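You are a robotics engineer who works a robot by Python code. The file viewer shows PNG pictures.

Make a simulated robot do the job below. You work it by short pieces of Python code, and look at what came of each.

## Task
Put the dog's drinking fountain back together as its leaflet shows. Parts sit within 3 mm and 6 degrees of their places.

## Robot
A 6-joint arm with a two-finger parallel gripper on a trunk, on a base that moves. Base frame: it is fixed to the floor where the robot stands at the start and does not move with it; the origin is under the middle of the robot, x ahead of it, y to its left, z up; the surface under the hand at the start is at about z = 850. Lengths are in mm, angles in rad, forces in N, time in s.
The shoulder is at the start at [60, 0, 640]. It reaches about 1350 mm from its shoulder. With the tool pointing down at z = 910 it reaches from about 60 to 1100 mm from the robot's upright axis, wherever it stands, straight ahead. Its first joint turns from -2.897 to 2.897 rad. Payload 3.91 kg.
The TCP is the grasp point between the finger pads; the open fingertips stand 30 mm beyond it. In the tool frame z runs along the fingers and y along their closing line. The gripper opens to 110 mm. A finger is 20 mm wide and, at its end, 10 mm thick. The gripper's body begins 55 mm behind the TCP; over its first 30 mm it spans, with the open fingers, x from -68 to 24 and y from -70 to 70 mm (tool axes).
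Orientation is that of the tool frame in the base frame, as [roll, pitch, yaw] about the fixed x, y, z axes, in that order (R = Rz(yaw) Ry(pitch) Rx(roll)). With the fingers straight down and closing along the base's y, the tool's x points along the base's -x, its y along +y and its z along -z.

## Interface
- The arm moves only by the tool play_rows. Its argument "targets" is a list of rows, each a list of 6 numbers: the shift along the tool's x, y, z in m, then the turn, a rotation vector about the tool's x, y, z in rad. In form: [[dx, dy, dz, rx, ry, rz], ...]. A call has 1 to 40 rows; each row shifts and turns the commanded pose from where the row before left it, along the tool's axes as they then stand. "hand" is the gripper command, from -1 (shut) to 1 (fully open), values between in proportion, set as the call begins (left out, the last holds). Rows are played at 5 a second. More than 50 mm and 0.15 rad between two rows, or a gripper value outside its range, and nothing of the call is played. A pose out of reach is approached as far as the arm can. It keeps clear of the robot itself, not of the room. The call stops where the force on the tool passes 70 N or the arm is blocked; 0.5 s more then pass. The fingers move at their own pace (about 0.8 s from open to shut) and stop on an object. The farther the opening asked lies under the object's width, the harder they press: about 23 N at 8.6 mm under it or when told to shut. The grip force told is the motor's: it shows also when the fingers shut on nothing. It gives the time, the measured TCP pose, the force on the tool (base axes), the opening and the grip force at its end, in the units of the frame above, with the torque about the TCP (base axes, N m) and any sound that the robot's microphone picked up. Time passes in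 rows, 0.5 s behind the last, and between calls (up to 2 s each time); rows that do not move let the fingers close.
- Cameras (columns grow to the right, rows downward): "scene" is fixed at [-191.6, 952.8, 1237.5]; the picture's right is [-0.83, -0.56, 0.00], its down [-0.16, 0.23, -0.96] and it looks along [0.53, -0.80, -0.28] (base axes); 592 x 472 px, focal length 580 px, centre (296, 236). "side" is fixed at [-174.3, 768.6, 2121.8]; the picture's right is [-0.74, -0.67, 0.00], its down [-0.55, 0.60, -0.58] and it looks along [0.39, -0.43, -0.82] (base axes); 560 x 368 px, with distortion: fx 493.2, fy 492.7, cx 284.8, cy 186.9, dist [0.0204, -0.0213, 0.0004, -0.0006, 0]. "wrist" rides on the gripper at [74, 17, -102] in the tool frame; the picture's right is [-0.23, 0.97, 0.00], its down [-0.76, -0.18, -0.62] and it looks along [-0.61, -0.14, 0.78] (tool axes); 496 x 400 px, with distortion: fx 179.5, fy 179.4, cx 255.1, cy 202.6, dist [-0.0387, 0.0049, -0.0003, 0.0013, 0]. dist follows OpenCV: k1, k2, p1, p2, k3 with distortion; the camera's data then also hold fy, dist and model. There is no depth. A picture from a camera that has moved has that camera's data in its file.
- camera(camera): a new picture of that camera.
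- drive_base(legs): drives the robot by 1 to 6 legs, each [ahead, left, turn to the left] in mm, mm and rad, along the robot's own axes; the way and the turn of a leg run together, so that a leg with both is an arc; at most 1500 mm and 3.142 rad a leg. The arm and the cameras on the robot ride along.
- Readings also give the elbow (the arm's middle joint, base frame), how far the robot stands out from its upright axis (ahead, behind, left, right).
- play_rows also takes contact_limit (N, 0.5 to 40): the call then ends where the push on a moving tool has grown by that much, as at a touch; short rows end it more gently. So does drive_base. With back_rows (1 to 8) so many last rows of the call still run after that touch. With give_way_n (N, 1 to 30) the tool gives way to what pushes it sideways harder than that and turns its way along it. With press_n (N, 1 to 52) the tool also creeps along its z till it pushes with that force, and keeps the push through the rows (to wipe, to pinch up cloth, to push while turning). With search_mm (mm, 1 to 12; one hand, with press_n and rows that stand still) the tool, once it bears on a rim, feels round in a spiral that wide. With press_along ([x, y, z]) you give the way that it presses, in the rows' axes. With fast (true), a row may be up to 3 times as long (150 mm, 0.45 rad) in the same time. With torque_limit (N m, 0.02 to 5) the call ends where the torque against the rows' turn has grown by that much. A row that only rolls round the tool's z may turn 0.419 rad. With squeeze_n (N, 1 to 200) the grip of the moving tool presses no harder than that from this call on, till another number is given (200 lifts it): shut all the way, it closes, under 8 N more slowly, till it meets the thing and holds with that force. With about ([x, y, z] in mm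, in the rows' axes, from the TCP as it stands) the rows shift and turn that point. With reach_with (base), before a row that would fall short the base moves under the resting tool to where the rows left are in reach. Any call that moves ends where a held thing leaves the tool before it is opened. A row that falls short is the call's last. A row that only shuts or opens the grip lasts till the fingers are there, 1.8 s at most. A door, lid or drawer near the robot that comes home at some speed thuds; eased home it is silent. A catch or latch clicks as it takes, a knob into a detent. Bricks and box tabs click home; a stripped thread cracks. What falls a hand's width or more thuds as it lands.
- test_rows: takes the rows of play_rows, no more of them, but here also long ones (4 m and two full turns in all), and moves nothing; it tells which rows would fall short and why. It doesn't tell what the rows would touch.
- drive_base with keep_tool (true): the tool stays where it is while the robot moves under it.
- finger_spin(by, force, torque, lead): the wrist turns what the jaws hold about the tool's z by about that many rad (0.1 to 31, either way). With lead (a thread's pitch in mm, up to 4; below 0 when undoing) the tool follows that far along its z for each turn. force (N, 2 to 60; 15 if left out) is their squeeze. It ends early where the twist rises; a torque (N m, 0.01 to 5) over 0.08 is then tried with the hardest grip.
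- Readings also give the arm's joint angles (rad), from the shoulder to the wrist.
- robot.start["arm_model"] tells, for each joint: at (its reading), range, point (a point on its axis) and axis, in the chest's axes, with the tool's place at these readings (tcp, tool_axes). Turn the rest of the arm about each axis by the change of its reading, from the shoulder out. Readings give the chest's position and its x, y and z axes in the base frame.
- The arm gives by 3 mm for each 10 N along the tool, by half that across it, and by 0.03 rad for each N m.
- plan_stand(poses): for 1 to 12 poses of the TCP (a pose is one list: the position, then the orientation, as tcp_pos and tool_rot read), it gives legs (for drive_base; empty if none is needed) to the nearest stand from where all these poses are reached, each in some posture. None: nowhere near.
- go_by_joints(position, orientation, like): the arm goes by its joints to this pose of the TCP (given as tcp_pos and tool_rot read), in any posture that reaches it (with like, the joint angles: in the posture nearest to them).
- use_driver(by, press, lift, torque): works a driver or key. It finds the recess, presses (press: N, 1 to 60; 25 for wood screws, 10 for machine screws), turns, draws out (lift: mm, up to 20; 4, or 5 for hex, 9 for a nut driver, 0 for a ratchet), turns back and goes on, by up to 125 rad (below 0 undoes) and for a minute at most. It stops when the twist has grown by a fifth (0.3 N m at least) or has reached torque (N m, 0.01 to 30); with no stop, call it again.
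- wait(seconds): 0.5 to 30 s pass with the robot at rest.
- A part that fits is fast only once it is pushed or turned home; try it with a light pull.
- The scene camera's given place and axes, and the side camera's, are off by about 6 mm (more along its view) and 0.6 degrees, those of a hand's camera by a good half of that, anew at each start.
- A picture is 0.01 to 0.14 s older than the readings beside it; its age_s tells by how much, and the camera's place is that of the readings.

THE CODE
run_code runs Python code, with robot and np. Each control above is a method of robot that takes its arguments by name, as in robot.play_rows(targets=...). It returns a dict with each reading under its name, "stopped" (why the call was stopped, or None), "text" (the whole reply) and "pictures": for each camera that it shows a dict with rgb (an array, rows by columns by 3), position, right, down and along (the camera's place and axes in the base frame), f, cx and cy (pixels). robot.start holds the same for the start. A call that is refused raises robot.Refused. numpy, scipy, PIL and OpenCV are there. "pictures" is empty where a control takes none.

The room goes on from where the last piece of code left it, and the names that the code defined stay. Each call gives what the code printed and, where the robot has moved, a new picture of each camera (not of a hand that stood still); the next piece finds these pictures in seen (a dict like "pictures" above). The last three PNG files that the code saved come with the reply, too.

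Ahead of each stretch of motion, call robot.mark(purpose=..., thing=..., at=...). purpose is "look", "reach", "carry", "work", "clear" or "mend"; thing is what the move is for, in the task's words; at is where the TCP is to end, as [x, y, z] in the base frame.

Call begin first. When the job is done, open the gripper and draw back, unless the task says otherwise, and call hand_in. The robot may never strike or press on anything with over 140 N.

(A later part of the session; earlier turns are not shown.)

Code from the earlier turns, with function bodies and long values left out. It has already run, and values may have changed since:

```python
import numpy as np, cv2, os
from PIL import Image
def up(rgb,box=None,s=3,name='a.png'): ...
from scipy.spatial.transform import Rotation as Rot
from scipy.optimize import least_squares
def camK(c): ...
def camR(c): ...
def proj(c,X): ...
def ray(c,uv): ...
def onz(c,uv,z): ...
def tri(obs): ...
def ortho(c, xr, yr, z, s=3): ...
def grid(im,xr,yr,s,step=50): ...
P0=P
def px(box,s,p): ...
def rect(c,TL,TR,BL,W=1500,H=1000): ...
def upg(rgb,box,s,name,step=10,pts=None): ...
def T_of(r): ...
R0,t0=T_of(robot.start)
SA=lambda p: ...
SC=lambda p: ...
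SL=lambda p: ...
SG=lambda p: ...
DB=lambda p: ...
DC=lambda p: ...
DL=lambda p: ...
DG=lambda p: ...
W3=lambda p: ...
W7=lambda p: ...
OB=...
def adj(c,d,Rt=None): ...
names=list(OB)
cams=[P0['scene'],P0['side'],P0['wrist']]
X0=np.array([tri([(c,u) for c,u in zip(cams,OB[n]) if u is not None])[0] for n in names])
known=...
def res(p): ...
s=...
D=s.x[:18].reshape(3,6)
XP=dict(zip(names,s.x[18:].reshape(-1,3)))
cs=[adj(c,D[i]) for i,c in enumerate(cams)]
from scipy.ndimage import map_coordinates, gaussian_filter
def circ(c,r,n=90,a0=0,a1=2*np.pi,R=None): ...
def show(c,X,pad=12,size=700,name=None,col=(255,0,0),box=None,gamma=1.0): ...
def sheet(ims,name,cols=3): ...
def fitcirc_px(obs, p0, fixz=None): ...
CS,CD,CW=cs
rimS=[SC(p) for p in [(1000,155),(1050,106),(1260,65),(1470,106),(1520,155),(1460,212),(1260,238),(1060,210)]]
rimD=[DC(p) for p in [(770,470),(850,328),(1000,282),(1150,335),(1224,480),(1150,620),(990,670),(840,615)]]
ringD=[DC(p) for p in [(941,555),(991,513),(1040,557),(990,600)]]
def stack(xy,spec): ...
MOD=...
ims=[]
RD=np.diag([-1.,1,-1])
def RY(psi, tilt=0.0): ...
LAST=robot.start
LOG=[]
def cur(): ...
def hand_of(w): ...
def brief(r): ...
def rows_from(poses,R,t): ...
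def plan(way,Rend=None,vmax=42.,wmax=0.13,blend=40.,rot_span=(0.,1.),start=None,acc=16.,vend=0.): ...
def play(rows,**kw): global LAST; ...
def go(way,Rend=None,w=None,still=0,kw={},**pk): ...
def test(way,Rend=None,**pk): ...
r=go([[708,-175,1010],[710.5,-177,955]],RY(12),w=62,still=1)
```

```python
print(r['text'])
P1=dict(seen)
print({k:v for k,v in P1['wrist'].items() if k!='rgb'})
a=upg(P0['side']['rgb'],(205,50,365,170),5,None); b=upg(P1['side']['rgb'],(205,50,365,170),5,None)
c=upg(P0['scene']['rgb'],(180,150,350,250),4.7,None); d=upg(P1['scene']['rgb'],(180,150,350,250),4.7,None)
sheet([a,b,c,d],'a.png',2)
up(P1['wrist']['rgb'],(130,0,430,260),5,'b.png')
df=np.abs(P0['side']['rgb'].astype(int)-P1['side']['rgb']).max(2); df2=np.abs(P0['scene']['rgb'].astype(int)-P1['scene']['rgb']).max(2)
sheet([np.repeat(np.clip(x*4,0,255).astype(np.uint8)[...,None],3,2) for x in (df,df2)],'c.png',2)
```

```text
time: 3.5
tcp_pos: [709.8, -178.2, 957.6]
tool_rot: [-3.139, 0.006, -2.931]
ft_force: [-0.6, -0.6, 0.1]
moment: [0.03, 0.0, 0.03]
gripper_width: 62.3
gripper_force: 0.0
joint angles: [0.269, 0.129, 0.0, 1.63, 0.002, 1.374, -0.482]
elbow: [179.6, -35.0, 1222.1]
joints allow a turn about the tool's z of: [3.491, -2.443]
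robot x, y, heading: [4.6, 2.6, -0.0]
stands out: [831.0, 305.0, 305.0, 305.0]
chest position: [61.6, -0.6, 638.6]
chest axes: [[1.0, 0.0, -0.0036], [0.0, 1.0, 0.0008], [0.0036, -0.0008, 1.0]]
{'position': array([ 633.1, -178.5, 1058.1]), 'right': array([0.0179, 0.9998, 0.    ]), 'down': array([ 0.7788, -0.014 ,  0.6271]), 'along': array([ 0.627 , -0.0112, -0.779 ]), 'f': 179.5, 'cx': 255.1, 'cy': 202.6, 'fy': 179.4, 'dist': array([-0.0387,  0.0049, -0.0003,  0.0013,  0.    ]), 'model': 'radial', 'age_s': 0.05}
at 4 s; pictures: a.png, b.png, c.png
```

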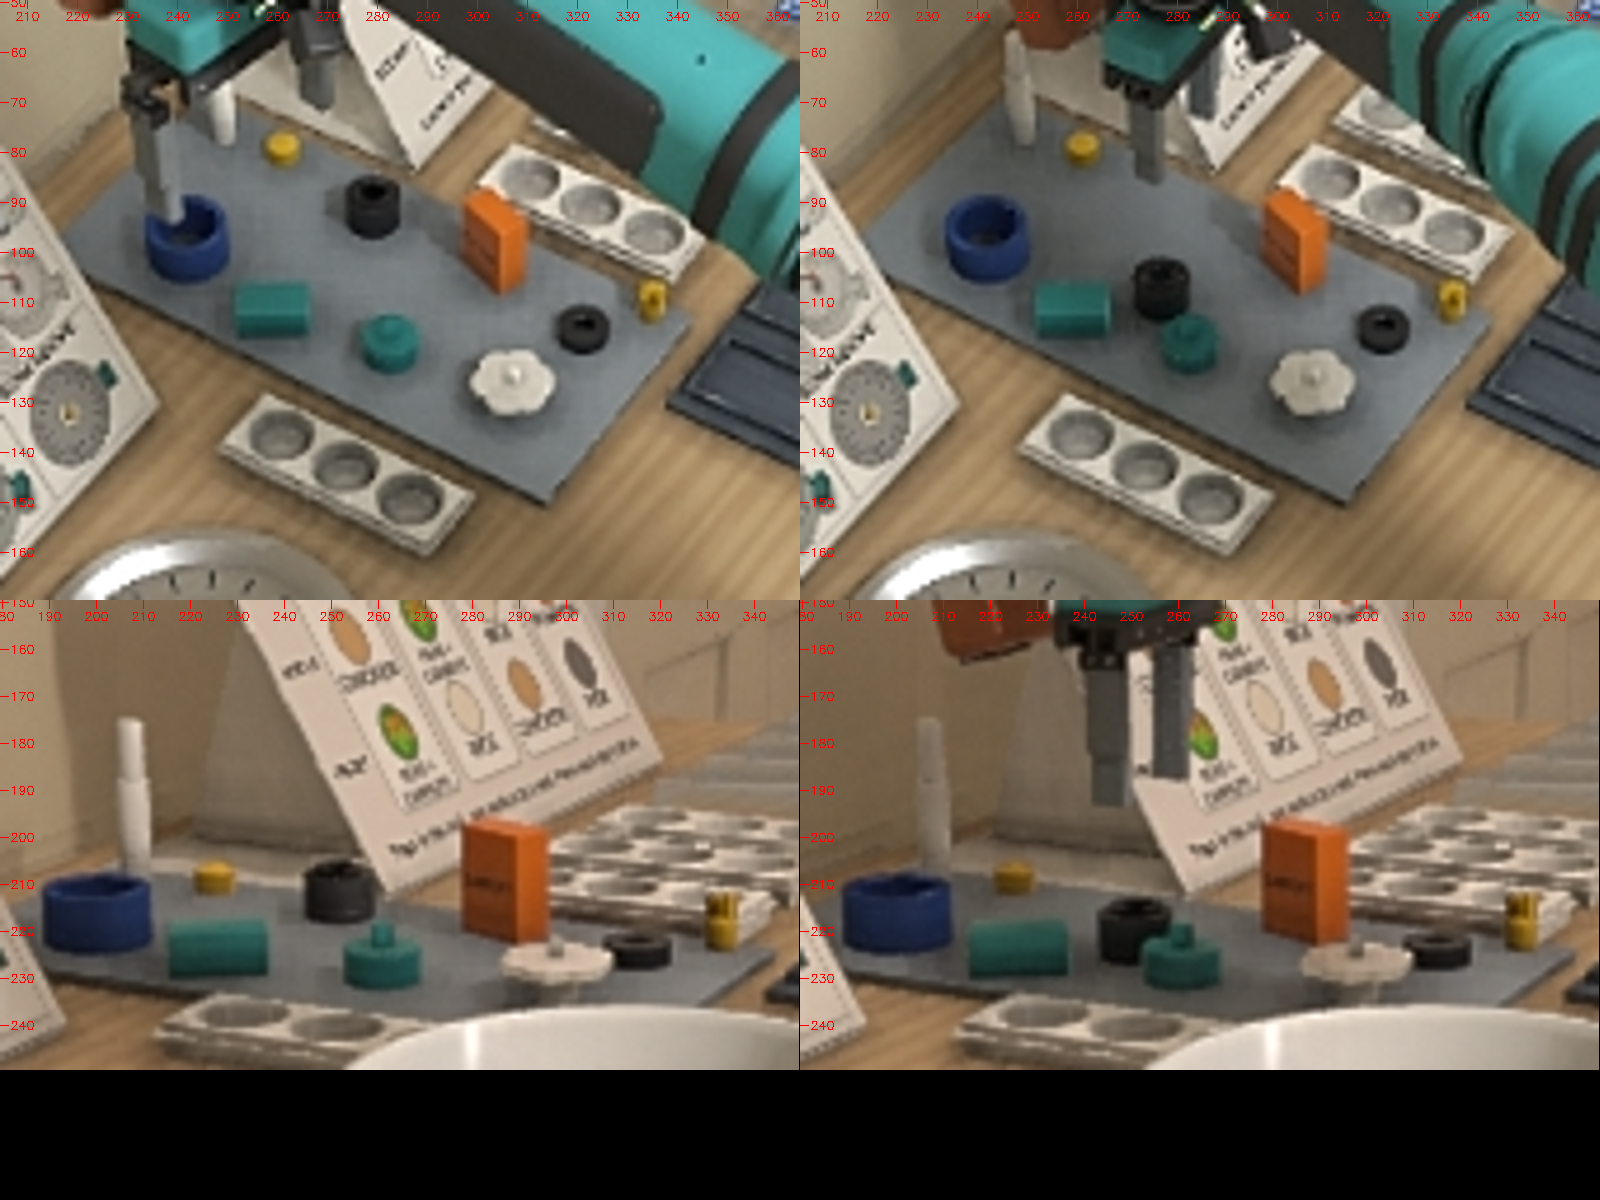

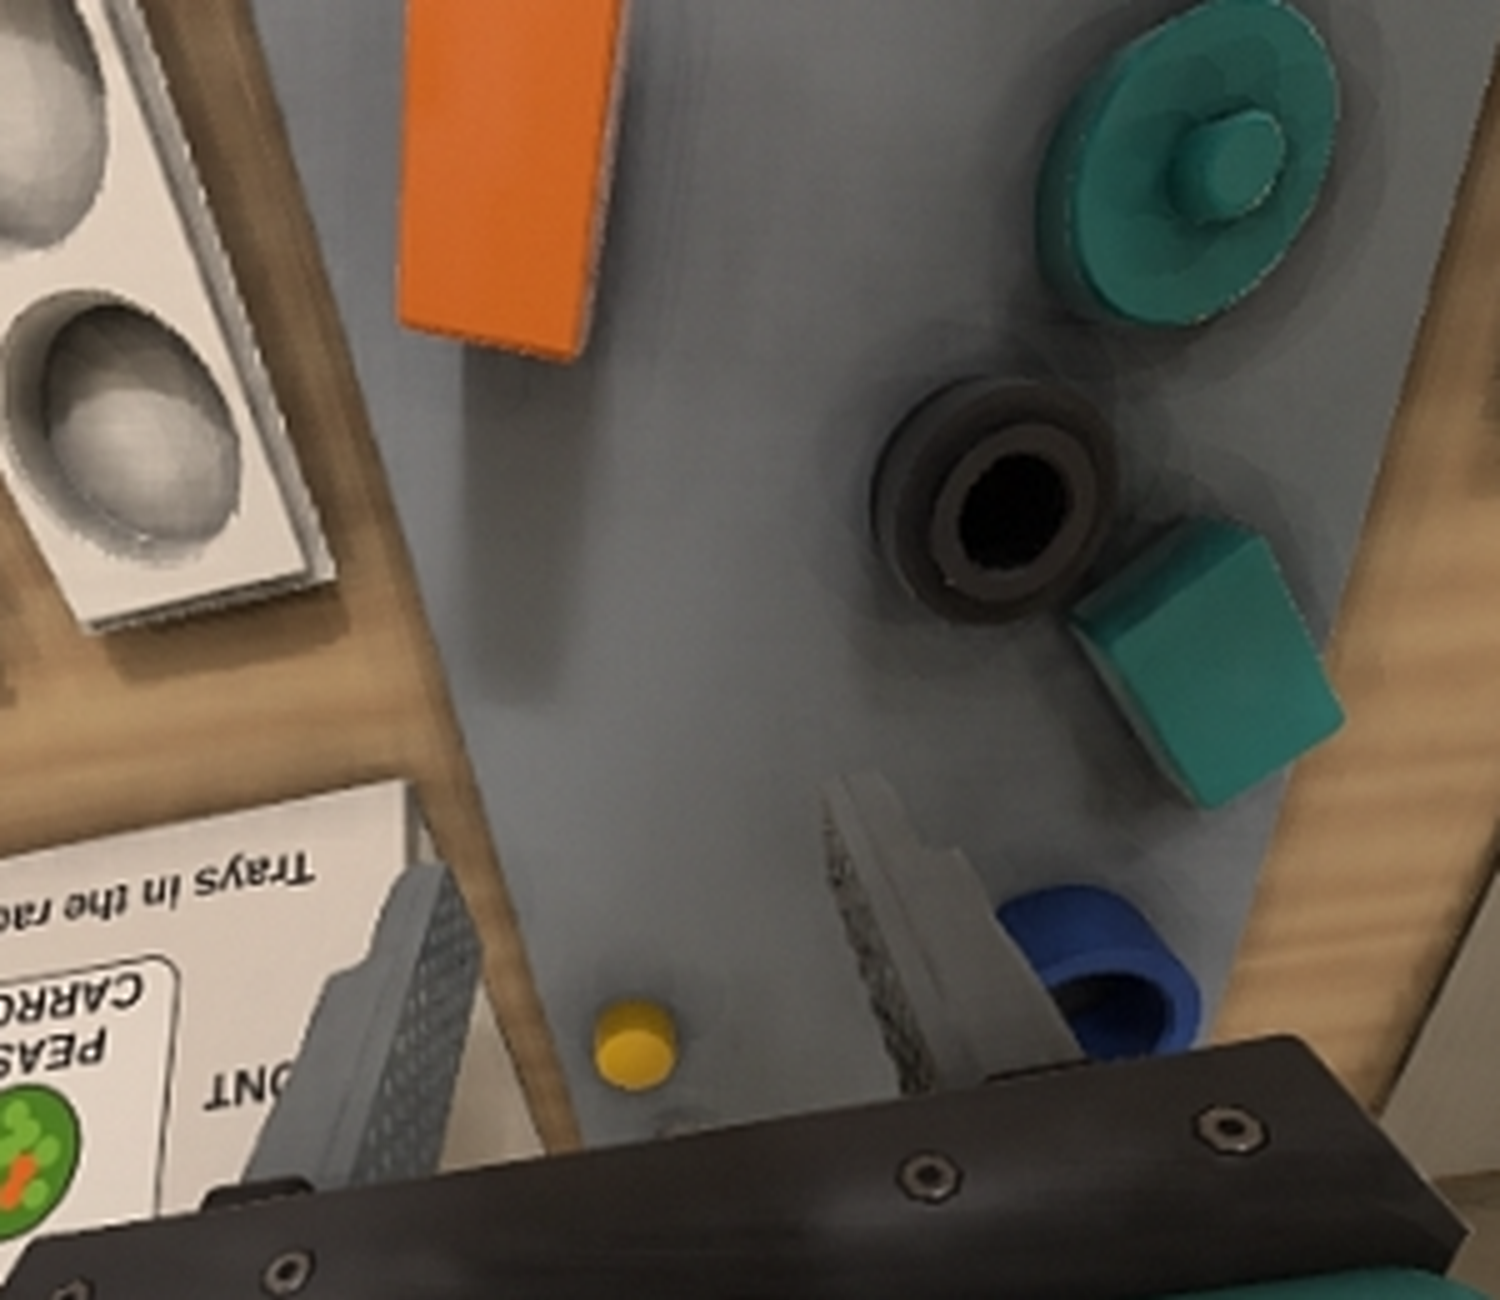

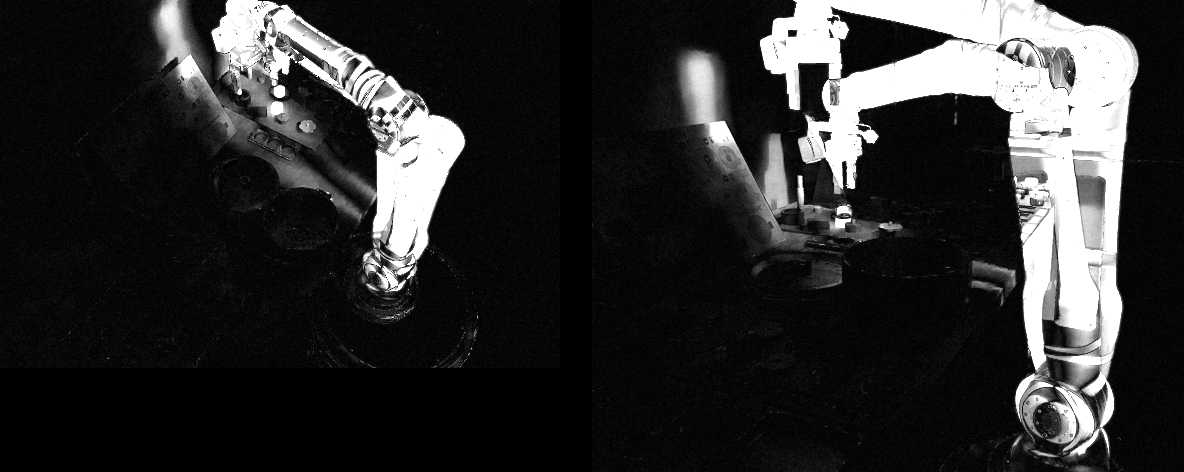

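```python
R1,t1=cur(); w=P1['wrist']
print('cam in tool',R1.T@(w['position']-t1)); print(camR(w)@R1)
rr=robot.camera(camera='wrist'); print(rr['text']); print({k:v for k,v in rr['pictures']['wrist'].items() if k!='rgb'})
rr2=robot.camera(camera='wrist'); print(rr2['text']); print({k:v for k,v in rr2['pictures']['wrist'].items() if k!='rgb'})
print(np.abs(rr['pictures']['wrist']['rgb'].astype(int)-rr2['pictures']['wrist']['rgb']).mean(),np.abs(rr['pictures']['wrist']['rgb'].astype(int)-w['rgb']).mean())
```

```text
cam in tool [  74.46384637   15.47817989 -100.9890664 ]
[[-0.22652103  0.97400554 -0.00119384]
 [-0.76244469 -0.17808153 -0.62206516]
 [-0.60610752 -0.1400006   0.78296456]]
taken
{'position': array([ 633.1, -178.5, 1058.1]), 'right': array([0.0179, 0.9998, 0.    ]), 'down': array([ 0.7788, -0.014 ,  0.6271]), 'along': array([ 0.627 , -0.0112, -0.779 ]), 'f': 179.5, 'cx': 255.1, 'cy': 202.6, 'fy': 179.4, 'dist': array([-0.0387,  0.0049, -0.0003,  0.0013,  0.    ]), 'model': 'radial', 'age_s': 0.05}
taken
{'position': array([ 633.1, -178.5, 1058.1]), 'right': array([0.0179, 0.9998, 0.    ]), 'down': array([ 0.7788, -0.014 ,  0.6271]), 'along': array([ 0.627 , -0.0112, -0.779 ]), 'f': 179.5, 'cx': 255.1, 'cy': 202.6, 'fy': 179.4, 'dist': array([-0.0387,  0.0049, -0.0003,  0.0013,  0.    ]), 'model': 'radial', 'age_s': 0.05}
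5.987048051075269 2.5306451612903227
at 4 s; pictures: none, as the robot has not moved
```

```python
def snap(name,n=4):
    ps=[robot.camera(camera=name)['pictures'][name] for i in range(n)]
    c=dict(ps[-1]); c['rgb']=np.clip(np.mean([p['rgb'].astype(float) for p in ps],0)+.5,0,255).astype(np.uint8); return c
# general bundle: frames = list of (kind, picture); obs = {name:{frame:uv}}
FR=[(0,P0['scene']),(1,P0['side']),(2,P0['wrist']),(2,P1['wrist'])]
OBS={n:{k:u for k,u in enumerate(v) if u is not None} for n,v in OB.items()}
W5=lambda p:px((130,0),5,p)
for n,p in dict(nipple_top=(1245,163),ycap_top=(635,1060),din_BL=(407,780),bat_a=(580,363),bat_d=(398,325),tcap_a=(1347,718),tcap_b=(1262,535),tcap_c=(1105,655),tcap_d=(1208,812)).items(): OBS[n][3]=W5(p)
del OBS['bat_b'],OBS['mat_c'],OBS['egg_b']
del OBS['tcap_a'][0],OBS['tcap_b'][0]
CT=[(R0.T@(P0['wrist']['position']-t0),camR(P0['wrist'])@R0),(R1.T@(P1['wrist']['position']-t1),camR(P1['wrist'])@R1)]
def nominal():
    return np.mean([c[0] for c in CT],0), Rot.from_matrix([c[1] for c in CT]).mean().as_matrix()
PCN,RCN=nominal()
def tool_of(c):
    R=camR(c).T@RCN; return R,c['position']-R@PCN
KN=[(2,2,[-10,-55,30],(202.5,195.0),.4),(2,2,[10,-55,30],(193.2,177.0),.4),(2,2,[-10,55,30],(323.5,171.0),.4),(2,2,[10,55,30],(323.5,148.8),.4)]+[(k,2,x,u,s) for k,x,u,s in known if k<2]
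def bundle(verbose=True):
    global D,XP
    names=list(OBS); nf=len(FR)
    X0=np.array([tri([(adj(FR[k][1],D[FR[k][0]]),u) for k,u in OBS[n].items()])[0] for n in names])
    idx=[[i for i,n in enumerate(names) if k in OBS[n]] for k in range(nf)]
    UV=[np.array([OBS[names[i]][k] for i in idx[k]]) for k in range(nf)]
    mi=[i for i,n in enumerate(names) if 'mat' in n]
    def res(p):
        cs=[adj(c,p[6*k:6*k+6]) for k,c in FR]; X=p[18:].reshape(-1,3); r=[]
        for k in range(nf):
            if idx[k]: r.append(((proj(cs[k],X[idx[k]])-UV[k])/0.4).ravel())
        for k,kt,x,u,s in KN:
            R,t=tool_of(FR[kt][1]); r.append((proj(cs[k],R@np.array(x)+t)[0]-u)/s)
        for k,s in enumerate((1,1,.55)):
            r.append(p[6*k:6*k+3]/(np.array([4,4,7])*s)); r.append(p[6*k+3:6*k+6]/(0.007*s))
        r.append((X[mi,2]-X[mi,2].mean())/0.5)
        return np.concatenate(r)
    s=least_squares(res,np.r_[D.ravel(),X0.ravel()],loss='soft_l1',x_scale=np.r_[np.tile([1,1,1,.002,.002,.002],3),np.ones(X0.size)])
    D=s.x[:18].reshape(3,6); XP=dict(zip(names,s.x[18:].reshape(-1,3))); print(np.round(D,4).tolist())
    if verbose:
        for n in names: print(n,np.round(XP[n],1),{k:np.round(proj(adj(FR[k][1],D[FR[k][0]]),XP[n])[0]-u,1).tolist() for k,u in OBS[n].items()})
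bundle()
def cal(c,kind): return adj(c,D[{'scene':0,'side':1,'wrist':2}[kind]])
def edges(c,X,T,rng=2.5,minstr=3.,pol=0,sig=0.6):
    # X points, T tangents (3D); gives edge pixels, normals, strength
    key=('_f',sig)
    if key not in c: c[key]=np.stack([gaussian_filter(c['rgb'][...,k].astype(float),sig) for k in range(3)],-1)
    F=c[key]; u=proj(c,X); tt=proj(c,X+T*0.1)-u; tt/=np.linalg.norm(tt,axis=1,keepdims=True)+1e-12
    nn=np.c_[tt[:,1],-tt[:,0]]; o=np.arange(-rng-.5,rng+.51,.125)
    prof=0
    for ds in (-.7,0,.7):
        S=u[:,None]+nn[:,None]*o[None,:,None]+ds*tt[:,None]
        prof=prof+np.stack([map_coordinates(F[...,k],[S[...,1],S[...,0]],order=1,mode='nearest') for k in range(3)],-1)/3
    g=prof[:,8:]-prof[:,:-8]; oo=o[4:-4]
    m=np.linalg.norm(g,axis=2)/1.732
    if pol: m=m*(np.sign(g.sum(2))==pol)
    j=np.argmax(m*np.exp(-.5*(oo/(rng*.9))**2),1); off=np.zeros(len(u)); st=np.zeros(len(u))
    for i,k in enumerate(j):
        while 0<k<len(oo)-1 and max(m[i,k-1],m[i,k+1])>m[i,k]: k+=1 if m[i,k+1]>m[i,k-1] else -1
        if k==0 or k==len(oo)-1: continue
        a,b=max(0,k-4),min(len(oo),k+5); ww=np.clip(m[i,a:b]-.75*m[i,k],0,None)
        off[i]=(ww*oo[a:b]).sum()/(ww.sum()+1e-9); st[i]=m[i,k]
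    H,W=F.shape[:2]
    ok=(st>minstr)&(u[:,0]>3)&(u[:,0]<W-4)&(u[:,1]>3)&(u[:,1]<H-4)
    return u+nn*off[:,None],nn,ok,st
def arc(c,cen,r,part='all',R=None,n=48,span=80):
    # circle about the z of R; part: all/near/far relative to the camera
    R=np.eye(3) if R is None else R
    v=R.T@(c['position']-np.asarray(cen,float)); a0=np.arctan2(v[1],v[0])
    if part=='all': a=np.linspace(0,2*np.pi,n,endpoint=False)
    elif part=='near': a=a0+np.radians(np.linspace(-span,span,n//2))
    elif part=='far': a=a0+np.pi+np.radians(np.linspace(-span,span,n//2))
    else: a=a0+np.radians(np.linspace(part[0],part[1],max(4,int(n*abs(part[1]-part[0])/360))))
    X=np.asarray(cen,float)+np.c_[r*np.cos(a),r*np.sin(a),0*a]@R.T; T=np.c_[-np.sin(a),np.cos(a),0*a]@R.T
    return X,T
def sil(c,cen,r,h0,h1,R=None,n=8,side=(1,-1),r1=None):
    R=np.eye(3) if R is None else R
    v=R.T@(c['position']-np.asarray(cen,float)); a0=np.arctan2(v[1],v[0]); da=np.arccos(min(.99,r/np.hypot(v[0],v[1])))
    Xs=[];rr=np.linspace(r,r if r1 is None else r1,n)
    for sg in side:
        a=a0+sg*da; Xs.append(np.asarray(cen,float)+np.c_[rr*np.cos(a),rr*np.sin(a),np.linspace(h0,h1,n)]@R.T)
    X=np.vstack(Xs); T=np.vstack([np.tile(R[:,2]*sg,(n,1)) for sg in side]); return X,T
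def seg(a,b,n=12,m=.12):
    a=np.asarray(a,float);b=np.asarray(b,float); u=np.linspace(m,1-m,n)[:,None]
    return a+(b-a)*u,np.tile((b-a)/np.linalg.norm(b-a),(n,1))
def fit(model,p0,prior,cams,rngs=(3,2,1.5,1.2),minstr=3.,name=None,size=520,gamma=.75,pad=10,quiet=False):
    # model(p,k,c)-> list of (X,T[,pol]); prior: sigma of each parameter
    p0=np.array(p0,float); p=p0.copy(); prior=np.array(prior,float)
    for rg in rngs:
        E=[[edges(c,e[0],e[1],rg,minstr,e[2] if len(e)>2 else 0) for e in model(p,k,c)] for k,c in enumerate(cams)]
        def f(q):
            r=[]
            for k,c in enumerate(cams):
                for e,(uv,nn,ok,st) in zip(model(q,k,c),E[k]):
                    r.append((((proj(c,e[0])-uv)*nn).sum(1)*np.minimum(1,np.sqrt(st/12)))[ok]/.3*c.get('wt',1))
            return np.concatenate(r+[(q-p0)/prior])
        s=least_squares(f,p,loss='cauchy',x_scale=np.minimum(prior,1)); p=s.x
    sd=np.sqrt(np.diag(np.linalg.pinv(s.jac.T@s.jac)))
    if not quiet: print('fit',np.round(p,2).tolist(),'sd',np.round(sd,2).tolist(),'n',len(s.fun),'med',np.round(np.median(np.abs(s.fun))*.3,2))
    if name:
        ims=[show(c,[e[0] for e in model(p,k,c)],pad,size,gamma=gamma) for k,c in enumerate(cams) if model(p,k,c)]
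        sheet(ims,name,min(3,len(ims)))
    return p
V1=[cal(snap(k),k) for k in ('wrist','scene','side')]
X,_=tri([(V1[0],W5((1015,510))),(V1[2],(277,103.8)),(V1[1],(250.5,214.7))]); print(X,_)
def m_pump(p,k,c):
    x,y,zt,ri,rn,rb,zs,zb=p
    if k==0: return [arc(c,[x,y,zt],ri),arc(c,[x,y,zt],rn),arc(c,[x,y,zs],rb,'far'),arc(c,[x,y,zb],rb,'near',span=50)]
    if k==1: return [sil(c,[x,y,0],rb,zb+10,zs-2,n=4),arc(c,[x,y,zt],rn,'far',span=40,n=12),arc(c,[x,y,zb],rb,(-70,-20))]
    return [sil(c,[x,y,0],rb,zb+2,zs-2,n=4),arc(c,[x,y,zb],rb,(-80,0)),arc(c,[x,y,zt],ri,n=16)]
pp=fit(m_pump,[X[0],X[1],884,9,13.5,19,879,858],[3,3,2,2,2,2,3,3],V1,name='a.png',gamma=.6)
```

```text
[[0.5404, -0.6385, -6.6104, 0.0075, 0.007, 0.0008], [-0.001, -1.7703, 9.3833, 0.0044, 0.0009, -0.002], [-0.9002, 0.9042, -3.4977, 0.005, -0.0014, -0.0012]]
riser_top [ 849.  -163.1  953. ] {0: [0.3, 0.1], 2: [0.3, 0.2]}
ycap_top [ 804.8 -179.7  869.4] {0: [0.4, 0.6], 1: [0.1, -0.4], 3: [0.2, 0.2]}
pump_top [ 712.4 -176.8  883.7] {0: [0.2, -0.0], 1: [-0.0, 0.2], 2: [0.1, 0.2]}
blue_top [783.2 -61.7 887.8] {0: [0.2, 0.0], 1: [0.2, 0.3], 2: [0.2, 0.8]}
nipple_top [615.7 -88.7 885.8] {0: [0.1, 0.4], 1: [0.3, -0.2], 2: [0.1, 0.3], 3: [0.1, -0.0]}
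flower_top [ 525.6 -109.8  887.8] {0: [0.1, 0.1], 1: [-0.5, -0.1], 2: [-0.1, -0.0]}
seal_top [ 528.1 -189.4  868.2] {0: [0.3, -0.2], 1: [0.2, 0.1], 2: [0.3, 0.1]}
imp_top [ 505.9 -235.   884.2] {0: [-0.4, 0.3], 1: [0.0, -0.7], 2: [-0.1, -0.2]}
bat_a [ 637.9 -185.7  917.7] {0: [-0.4, -0.6], 1: [-0.4, 0.3], 2: [0.4, -0.2], 3: [-0.2, -0.1]}
bat_c [ 591.4 -200.5  917.3] {0: [-0.4, 0.2], 1: [-0.4, -0.2], 2: [-0.6, -0.2]}
bat_d [ 633.2 -209.4  915.1] {0: [-0.8, -0.0], 1: [0.2, -0.0], 2: [0.4, 0.1], 3: [-0.1, -0.1]}
mat_a [ 484.1 -254.5  854.3] {0: [0.1, -0.3], 1: [-0.1, -0.9], 2: [0.2, -0.2]}
mat_b [453.2 -60.1 854.5] {1: [-0.5, 0.1], 2: [-0.2, -0.0]}
din_BL [ 724.1 -234.7  855.4] {0: [-0.0, -0.0], 1: [0.2, 0.1], 2: [-0.1, -0.4], 3: [0.0, 0.2]}
din_BR [ 796.2 -647.9  853.1] {0: [-0.1, 0.0], 1: [0.2, 0.3], 2: [-0.1, 0.3]}
egg_a [639.7  55.2 863.7] {0: [-0.2, -0.1], 1: [0.1, 0.6], 2: [-0.2, 0.0]}
egg_c [488.6 -29.7 862.1] {1: [-0.1, 0.0], 2: [-0.1, -0.0]}
lid_top [527.1 184.6 874.8] {0: [0.3, 0.1], 1: [0.5, -0.2], 2: [0.7, 0.2]}
tray_top [519.1 463.4 878.7] {0: [-0.1, -0.0], 1: [0.2, -0.0]}
leaf_TR [ 847.3   73.5 1113.6] {0: [-0.3, -0.0], 1: [0.5, -0.0]}
leaf_BR [702.5  49.4 855. ] {0: [0.2, 0.1], 1: [-0.2, -0.9], 2: [0.1, -0.1]}
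leaf_BL [631.9 462.7 854. ] {0: [-0.1, -0.2], 1: [-0.1, 0.2], 2: [-0.2, -0.2]}
tcap_a [702.8 -27.6 877.8] {1: [0.3, 0.4], 2: [-0.1, -0.0], 3: [0.0, 0.2]}
tcap_b [667.  -61.9 879.5] {1: [-0.3, 0.4], 2: [-1.2, -0.1], 3: [0.0, 0.1]}
tcap_c [689.4 -83.7 877.1] {1: [-0.3, -0.0], 2: [-0.0, 0.3], 3: [-0.0, -0.1]}
tcap_d [723.7 -50.5 879.1] {1: [-0.1, -0.3], 2: [0.1, -0.4], 3: [-0.0, 0.0]}
disc0 [383.1 416.6 866.4] {0: [-0.0, -0.0], 1: [0.0, 0.0]}
disc1 [368.8 480.1 868.9] {0: [0.0, 0.0], 1: [-0.0, -0.0]}
disc2 [310.8 409.  869.9] {0: [-0.0, -0.0], 1: [0.1, 0.0]}
disc3 [305.3 477.7 865.8] {0: [-0.0, -0.0], 1: [0.0, 0.0]}
disc4 [243.2 384.2 869.5] {0: [-0.1, -0.0], 1: [0.2, 0.0]}
disc5 [227.7 450.6 869.3] {0: [-0.0, -0.0], 1: [0.0, 0.0]}
disc6 [175.2 371.9 866.2] {0: [-0.1, -0.0], 1: [0.1, 0.0]}
disc7 [162.5 437.7 866. ] {0: [0.0, 0.0], 1: [-0.1, -0.0]}
dmat0 [402.9 528.3 854.4] {0: [0.1, -0.1], 1: [-0.3, 0.1]}
dmat1 [129.  482.  854.3] {0: [0.1, -0.2], 1: [-0.2, 0.2]}
dmat2 [152.1 337.9 854.7] {0: [-0.1, 0.4], 1: [0.2, -0.3]}
dmat3 [426.8 383.1 854.7] {0: [0.1, 0.3], 1: [-0.3, -0.3]}
[ 663.35042624 -110.93965153  884.35873335] [array([-0.1,  1.8]), array([-0. ,  0.4]), array([ 0.5, -0.2])]
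fit [662.86, -111.32, 883.94, 9.41, 14.15, 19.77, 880.73, 856.94] sd [0.09, 0.16, 0.42, 0.07, 0.07, 0.19, 0.8, 0.41] n 194 med 0.16
at 4 s; pictures: a.png
```

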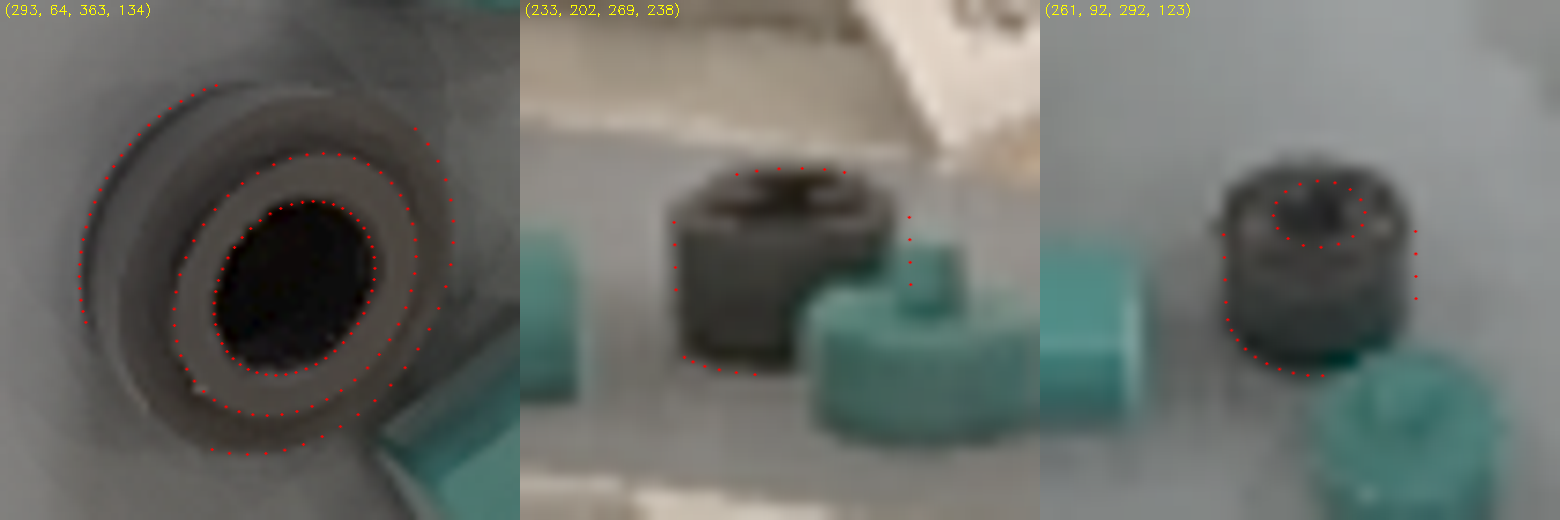

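```python
def look(n=4,kinds=('wrist','scene','side')):
    global RAW,PCN,RCN,TOOL
    RAW={k:snap(k,n) for k in kinds}
    R,t=T_of(LAST); c=RAW['wrist']
    e=(R.T@(c['position']-t),camR(c)@R); 
    if not np.allclose(e[0],CT[-1][0]): CT.append(e)
    TOOL=tool_of(c); Rt,tt=TOOL
    zz=Rt[:,2]; print('tool(cam)',np.round(tt,2),'yaw',round(np.degrees(np.arctan2(-Rt[0,1],Rt[1,1])),2),'z-axis',np.round(zz,4),'cam in tool',np.round(e[0],1))
    VIEWS.append(dict(RAW,reading=LAST))
    return [cal(RAW[k],k) for k in kinds]
VIEWS=[dict(P0,reading=robot.start),dict(P1,reading=LOG[0])]
TOOL=tool_of(P1['wrist'])
def cur(): return TOOL if VIEWS[-1]['reading'] is LAST else T_of(LAST)
robot.mark(purpose='reach',thing='pump body of the drinking fountain',at=[663,-111,895])
r=go([[668,-118,950],[663,-111,926]],RY(25),w=52,still=1,vmax=30,blend=20)
V=look()
pp=fit(m_pump,pp,[3,3,2,2,2,2,3,3],V[:1],name='a.png',gamma=.6,size=800,pad=40)
```

```text
t 4.9 pos [664.5, -109.7, 926.7] rot [3.141, -0.005, -2.707] F [-0.3, 1.0, -0.6] M [0.01, -0.01, 0.01] w 52.1 gf 0.1 stop None
    ["joints allow a turn about the tool's z of: [3.491, -2.269]"]
tool(cam) [ 663.28 -109.96  926.28] yaw 24.89 z-axis [-0.0079 -0.002  -1.    ] cam in tool [  74.8   15.9 -101.3]
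fit [661.9, -110.68, 883.93, 10.17, 14.18, 20.0, 879.65, 857.67] sd [0.71, 0.18, 1.44, 0.14, 0.15, 0.32, 1.6, 1.86] n 141 med 0.1
at 5 s; pictures: scene, wrist, side, a.png
```

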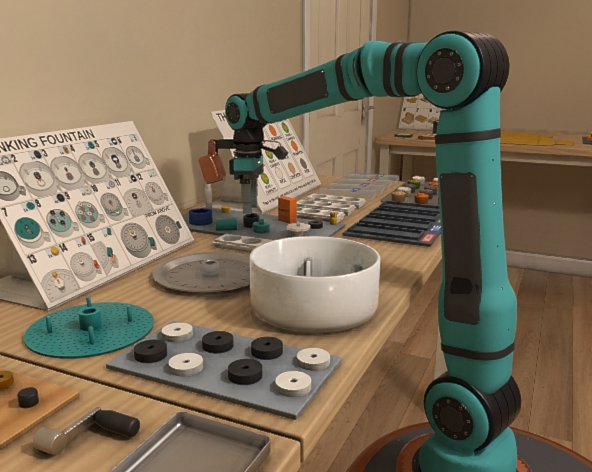

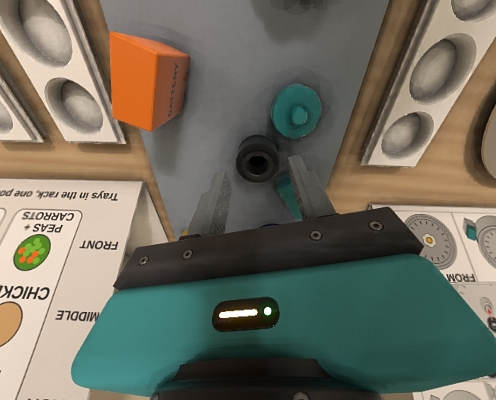

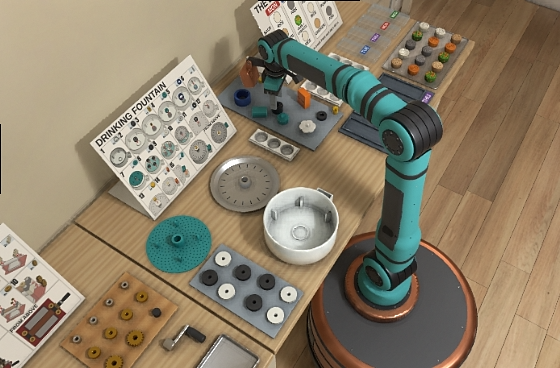

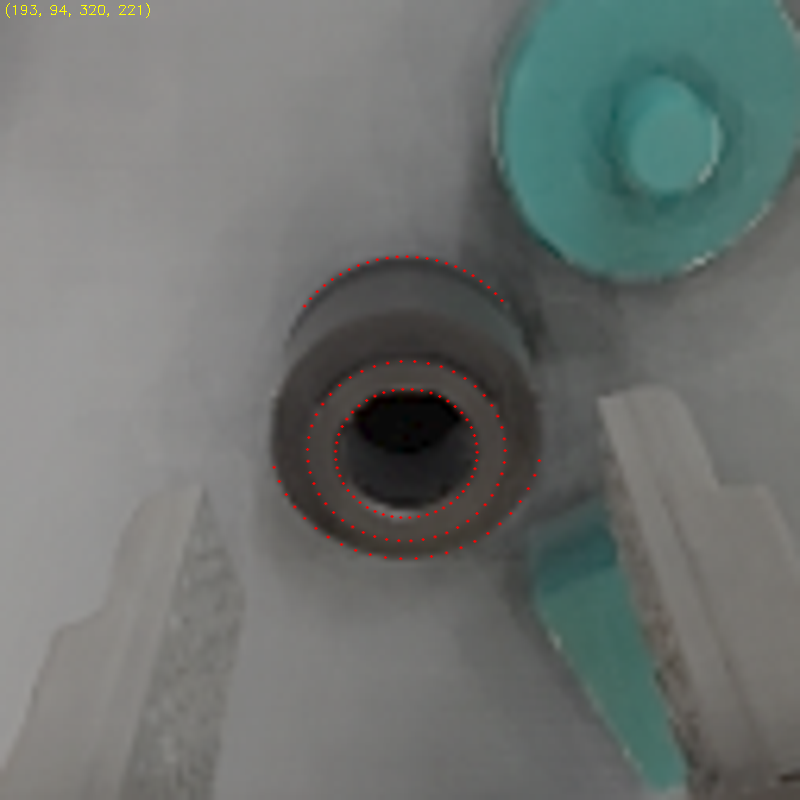

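```python
GM=np.ones((400,496),np.uint8)
cv2.fillPoly(GM,[np.array([[60,400],[65,350],[108,280],[128,238],[395,196],[428,212],[440,250],[496,330],[496,400]])],0)
def wmask(v):
    m=GM.copy(); c=cal(v['wrist'],'wrist'); R,t=tool_of(v['wrist']); h=v['reading']['gripper_width']/2
    for sg in (1,-1):
        B=np.array([[x,sg*(h+y),z] for x in (-13,13) for y in (-3,19) for z in (-50,34)])
        cv2.fillConvexPoly(m,cv2.convexHull(proj(c,B@R.T+t).astype(np.int32)),0)
    return m
def planes():
    out=[]
    a=XP['din_BL'];e1=XP['din_BR']-a;e1/=np.linalg.norm(e1); n=np.array([-e1[1],e1[0],0]); e2=n*np.sin(np.radians(30))+np.array([0,0,np.cos(np.radians(30))])
    out.append((a,e1,e2,[(u,v) for u in range(20,400,28) for v in range(15,270,28)]))
    a=XP['leaf_BR'];e1=XP['leaf_BL']-a;e1/=np.linalg.norm(e1); e2=XP['leaf_TR']-a;e2/=np.linalg.norm(e2)
    out.append((a,e1,e2,[(u,v) for u in range(22,400,28) for v in range(22,280,28)]))
    return out
def patch(c,X,e1,e2,h,res,m=None):
    g=np.arange(-h,h+1)*res; A,B=np.meshgrid(g,g); Q=X+A.reshape(-1,1)*e1+B.reshape(-1,1)*e2
    if ((X-c['position'])@camR(c)[2])<0.35*np.linalg.norm(X-c['position']): return None
    uv=proj(c,Q).astype(np.float32).reshape(len(g),len(g),2); H,W=c['rgb'].shape[:2]
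    if uv.min()<2 or uv[...,0].max()>W-3 or uv[...,1].max()>H-3: return None
    if m is not None and m[uv[::3,::3,1].astype(int),uv[::3,::3,0].astype(int)].min()==0: return None
    if '_g' not in c: c['_g']=c['rgb'].astype(np.float32).mean(2)
    return cv2.remap(c['_g'],uv[...,0],uv[...,1],cv2.INTER_CUBIC)
def match(frames,masks,PL,res=0.6,h=26,sr=10,blur=2.2,thr=.85):
    out=[]
    for a,e1,e2,gr in PL:
        for u,v in gr:
            X=a+u*e1+v*e2; ps={}
            for k,(c,m) in enumerate(zip(frames,masks)):
                p=patch(c,X,e1,e2,h+sr,res,m)
                if p is None: continue
                J=np.array([proj(c,X+e1)[0]-proj(c,X)[0],proj(c,X+e2)[0]-proj(c,X)[0]]); sv=np.linalg.svd(J)[1][1]
                if sv<0.25: continue
                p=cv2.GaussianBlur(p,(0,0),blur); ps[k]=(p-cv2.GaussianBlur(p,(0,0),9),sv)
            if len(ps)<2: continue
            ks=sorted(ps,key=lambda k:-ps[k][1]); ref=ks[0]; T=ps[ref][0][sr:-sr,sr:-sr]
            gy,gx=np.gradient(T); ev=np.linalg.eigvalsh([[np.mean(gx*gx),np.mean(gx*gy)],[np.mean(gx*gy),np.mean(gy*gy)]])
            if ev[0]<0.25 or ev[0]/ev[1]<.12: continue
            o={ref:proj(frames[ref],X)[0]}
            for k in ks[1:]:
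                M=cv2.matchTemplate(ps[k][0],T,cv2.TM_CCOEFF_NORMED); j,i=np.unravel_index(M.argmax(),M.shape)
                if M.max()<thr or min(i,j)==0 or max(i,j)==2*sr: continue
                Z=M[j-1:j+2,i-1:i+2].astype(float); g=np.array([Z[1,2]-Z[1,0],Z[2,1]-Z[0,1]])/2
                hxy=(Z[2,2]+Z[0,0]-Z[0,2]-Z[2,0])/4; Hs=np.array([[Z[1,2]+Z[1,0]-2*Z[1,1],hxy],[hxy,Z[2,1]+Z[0,1]-2*Z[1,1]]])
                d=-np.linalg.solve(Hs,g)
                o[k]=proj(frames[k],X+(i-sr+d[0])*res*e1+(j-sr+d[1])*res*e2)[0]
            if len(o)>1: out.append((X,o))
    return out
def big_bundle(vidx,spos=0.3,srot=0.001,extra=[],setD=True):
    global D,XP,DV,PTS
    raws=[P0['scene'],P0['side']]+[VIEWS[i]['wrist'] for i in vidx]; kind=[0,1]+[2]*len(vidx)
    frames=[adj(c,D[k]) for c,k in zip(raws,kind)]; masks=[None,None]+[wmask(VIEWS[i]) for i in vidx]
    M=match(frames,masks,planes()+extra); nf=len(raws)
    names=list(OBS); fm={0:0,1:1,2:2+vidx.index(0),3:2+vidx.index(1)}
    pts=[(XP[n],{fm[k]:u for k,u in OBS[n].items()},.5) for n in names]+[(X,o,.15) for X,o in M]
    print('matches',len(M),[sum(k in o for X,o in M) for k in range(nf)])
    idx=[[i for i,p in enumerate(pts) if k in p[1]] for k in range(nf)]
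    UV=[np.array([pts[i][1][k] for i in idx[k]]).reshape(-1,2) for k in range(nf)]; SG=[np.array([pts[i][2] for i in idx[k]])[:,None] for k in range(nf)]
    nc=18+6*len(vidx); mi=[i for i,n in enumerate(names) if 'mat' in n]; Xi=np.array([p[0] for p in pts])
    def camsof(p): return [adj(adj(c,p[6+6*j:12+6*j]) if k==2 else c,p[6*k:6*k+6]) for j,(c,k) in enumerate(zip(raws,kind))]
    def res(p,X):
        cs=camsof(p); r=[]
        for k in range(nf): r.append(((proj(cs[k],X[idx[k]])-UV[k])/SG[k]).ravel() if idx[k] else np.zeros(0))
        for k,kt,x,u,s in KN:
            j=fm[kt]; R,t=tool_of(adj(raws[j],p[6+6*j:12+6*j])); r.append((proj(cs[fm[k]],R@np.array(x)+t)[0]-u)/s)
        for k,s in enumerate((1,1,.55)): r.append(p[6*k:6*k+6]/(np.array([4,4,7,.007,.007,.007])*s))
        r.append(p[18:]/np.tile([spos]*3+[srot]*3,len(vidx)))
        return np.concatenate(r)
    p=np.r_[D.ravel(),np.zeros(nc-18)]; X=Xi.copy(); own=np.concatenate([np.repeat(i,2) for i in idx]).astype(int); no=len(own)
    st=np.tile([.01]*3+[1e-5]*3,nc//6)
    for it in range(8):
        r=res(p,X); J=np.zeros((len(r),nc+X.size))
        for j in range(nc):
            q=p.copy(); q[j]+=st[j]; J[:,j]=(res(q,X)-r)/st[j]
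        for a in range(3):
            Y=X.copy(); Y[:,a]+=.01; J[np.arange(no),nc+3*own+a]=((res(p,Y)-r)/.01)[:no]
        wt=np.ones(len(r)); wt[:no]=1/(1+(r[:no]/(1.5 if it>1 else 6))**2)
        H=J.T@(J*wt[:,None]); H[nc:,nc:]+=np.eye(X.size)/100
        g=J.T@(r*wt); g[nc:]+=(X-Xi).ravel()/100
        d=-np.linalg.solve(H,g); p+=d[:nc]; X+=d[nc:].reshape(-1,3)
    r=res(p,X); sd=np.sqrt(np.diag(np.linalg.inv(H))[:nc])
    print('cost',round(float((2.25*np.log1p((r[:no]/1.5)**2)).sum()+(r[no:]**2).sum()),1),'n',no,'med',np.round(np.median(np.abs(r[:no])),2))
    np.set_printoptions(suppress=True,linewidth=160)
    print(np.round(p.reshape(-1,6)*[1,1,1,1e3,1e3,1e3],2)); print('sd wrist',np.round(sd[12:18]*[1,1,1,1e3,1e3,1e3],2),'mat z',np.round(X[mi,2],1))
    if setD: D=p[:18].reshape(3,6); XP=dict(zip(names,X)); DV=dict(zip(vidx,p[18:].reshape(-1,6))); PTS=X
PCN,RCN=nominal()
big_bundle([0,1,2],0.02,0.00005,setD=False)
big_bundle([0,1,2],0.5,0.002)
```

```text
matches 128 [122, 106, 54, 6, 7]
cost 94.3 n 792 med 0.11
[[ 3.26 -2.23 -6.26  8.36  8.6   4.88]
 [ 1.84 -1.56  9.51  3.97  1.27  0.4 ]
 [-1.22  2.05 -3.31  1.54 -3.3   2.69]
 [ 0.   -0.    0.    0.    0.   -0.  ]
 [-0.01 -0.   -0.   -0.01  0.01 -0.  ]
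 [ 0.    0.01  0.    0.01 -0.01  0.01]]
sd wrist [0.29 0.26 0.39 1.27 1.24 1.05] mat z [853.7 854.5 853.8 854.5 857.4 855.7]
matches 128 [122, 106, 54, 6, 7]
cost 79.0 n 792 med 0.1
[[ 0.04 -1.65 -6.36  8.4   6.5   1.96]
 [ 0.84 -0.95 10.13  3.82  1.38 -3.18]
 [-0.99  1.62 -3.55  3.65 -1.82 -1.6 ]
 [ 0.18 -0.25  0.21 -0.13 -0.14  0.78]
 [-0.17 -0.15 -0.27 -0.45 -0.12  0.08]
 [ 0.01  0.41 -0.14  1.4  -0.37 -1.07]]
sd wrist [0.4  0.42 0.4  2.4  2.09 1.69] mat z [853.1 854.3 853.9 854.  856.7 855.6]
at 5 s; pictures: none, as the robot has not moved
```

```python
V=[cal(RAW[k],k) for k in ('wrist','scene','side')]
def m_pumpw(p,k,c):
    x,y,zt,ri,rn,rb,zs,zb=p
    return [arc(c,[x,y,zt],rn),arc(c,[x,y,zs],rb,'far'),arc(c,[x,y,zb],rb,'near',span=50)]
pp=fit(m_pumpw,pp,[3,3,2,2,2,2,3,3],[V[0],cal(V1raw if 'V1raw' in globals() else P1['wrist'],'wrist')])
def grip(w=None,**kw):
    return play([[0.]*6],hand=-1. if w is None else hand_of(w),**kw)
r=go([[pp[0],pp[1],895.5]],RY(25),vmax=14,acc=8)
r=grip()
V=look()
up(V[0]['rgb'],(180,110,340,260),6,'a.png')
```

```text
fit [663.76, -110.14, 881.45, 10.17, 14.43, 20.4, 877.0, 854.47] sd [0.09, 0.08, 0.26, 2.0, 0.05, 0.19, 0.5, 0.76] n 196 med 0.1
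t 6.1 pos [665.7, -109.8, 895.3] rot [-3.138, 0.004, -2.708] F [-0.2, 0.2, -0.3] M [0.0, 0.01, 0.01] w 52.1 gf 0.0 stop None
    ["joints allow a turn about the tool's z of: [3.491, -2.269]"]
t 7.0 pos [666.3, -109.6, 894.5] rot [-3.138, 0.002, -2.709] F [-0.2, 0.2, 0.9] M [0.0, -0.02, -0.01] w 38.6 gf 23.1 stop None
    ['mean force: [-0.05, -0.44, 0.67]', "joints allow a turn about the tool's z of: [3.491, -2.269]"]
tool(cam) [ 664.04 -110.15  895.91] yaw 24.91 z-axis [ 0.0015 -0.0038 -1.    ] cam in tool [  76.3   16.1 -103. ]
at 7 s; pictures: scene, wrist, side, a.png
```

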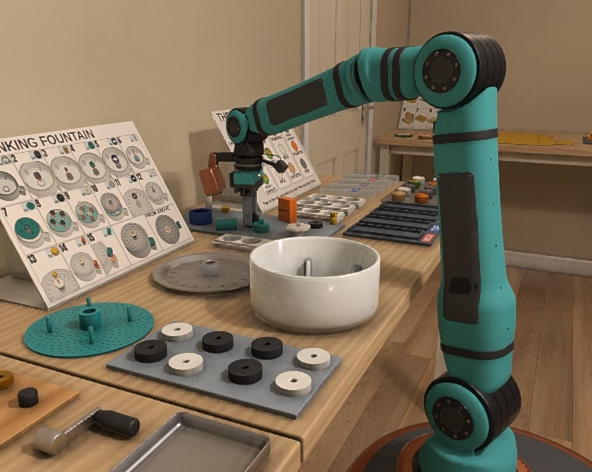

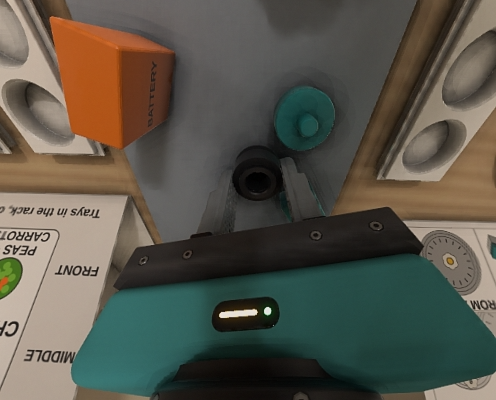

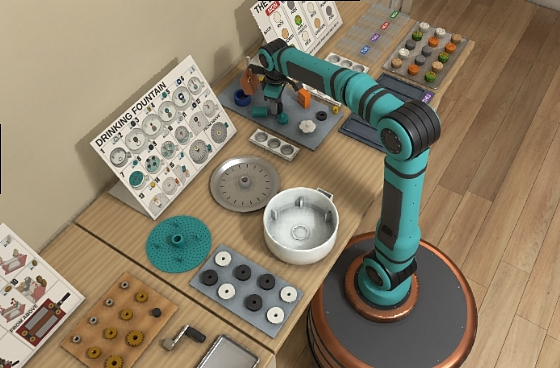

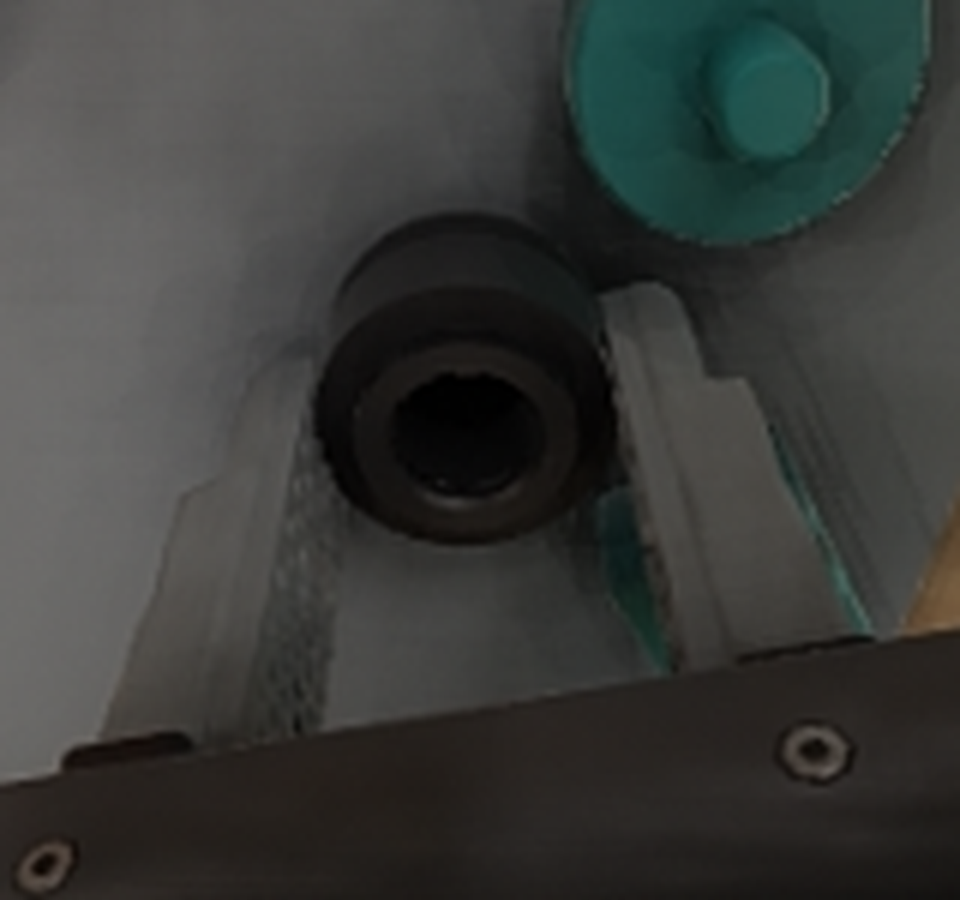

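```python
_CUR=[None,None]
def cur():
    if _CUR[0] is not LAST:
        c=robot.camera(camera='wrist')['pictures']['wrist']; _CUR[0]=LAST; _CUR[1]=tool_of(c)
        R,t=T_of(LAST); CT.append((R.T@(c['position']-t),camR(c)@R))
    return _CUR[1]
def look(n=4,kinds=('wrist','scene','side')):
    global RAW,TOOL
    RAW={k:snap(k,n) for k in kinds}
    TOOL=cur(); Rt,tt=TOOL
    print('view',len(VIEWS),'tool',np.round(tt,2),'yaw',round(np.degrees(np.arctan2(-Rt[0,1],Rt[1,1])),2),'z-axis',np.round(Rt[:,2],4))
    VIEWS.append(dict(RAW,reading=LAST))
    return [cal(RAW[k],k) for k in kinds]
robot.mark(purpose='carry',thing='pump body into the ring on the floor of the bowl',at=[280,204,896])
r=go([[664,-110,1020],[280,204,1035],[280,204,985]],RY(25),blend=70,still=1)
V=look()
up(V[0]['rgb'],(150,60,370,260),6,'a.png')
```

```text
t 11.6 pos [280.4, 203.9, 985.6] rot [3.141, 0.007, -2.705] F [-0.3, -0.2, -0.2] M [-0.02, 0.02, 0.02] w 38.6 gf 22.6 stop None
    ["joints allow a turn about the tool's z of: [2.618, -3.316]"]
view 4 tool [280.01 204.37 986.37] yaw 25.08 z-axis [ 0.0057  0.0052 -1.    ]
at 12 s; pictures: scene, wrist, side, a.png
```

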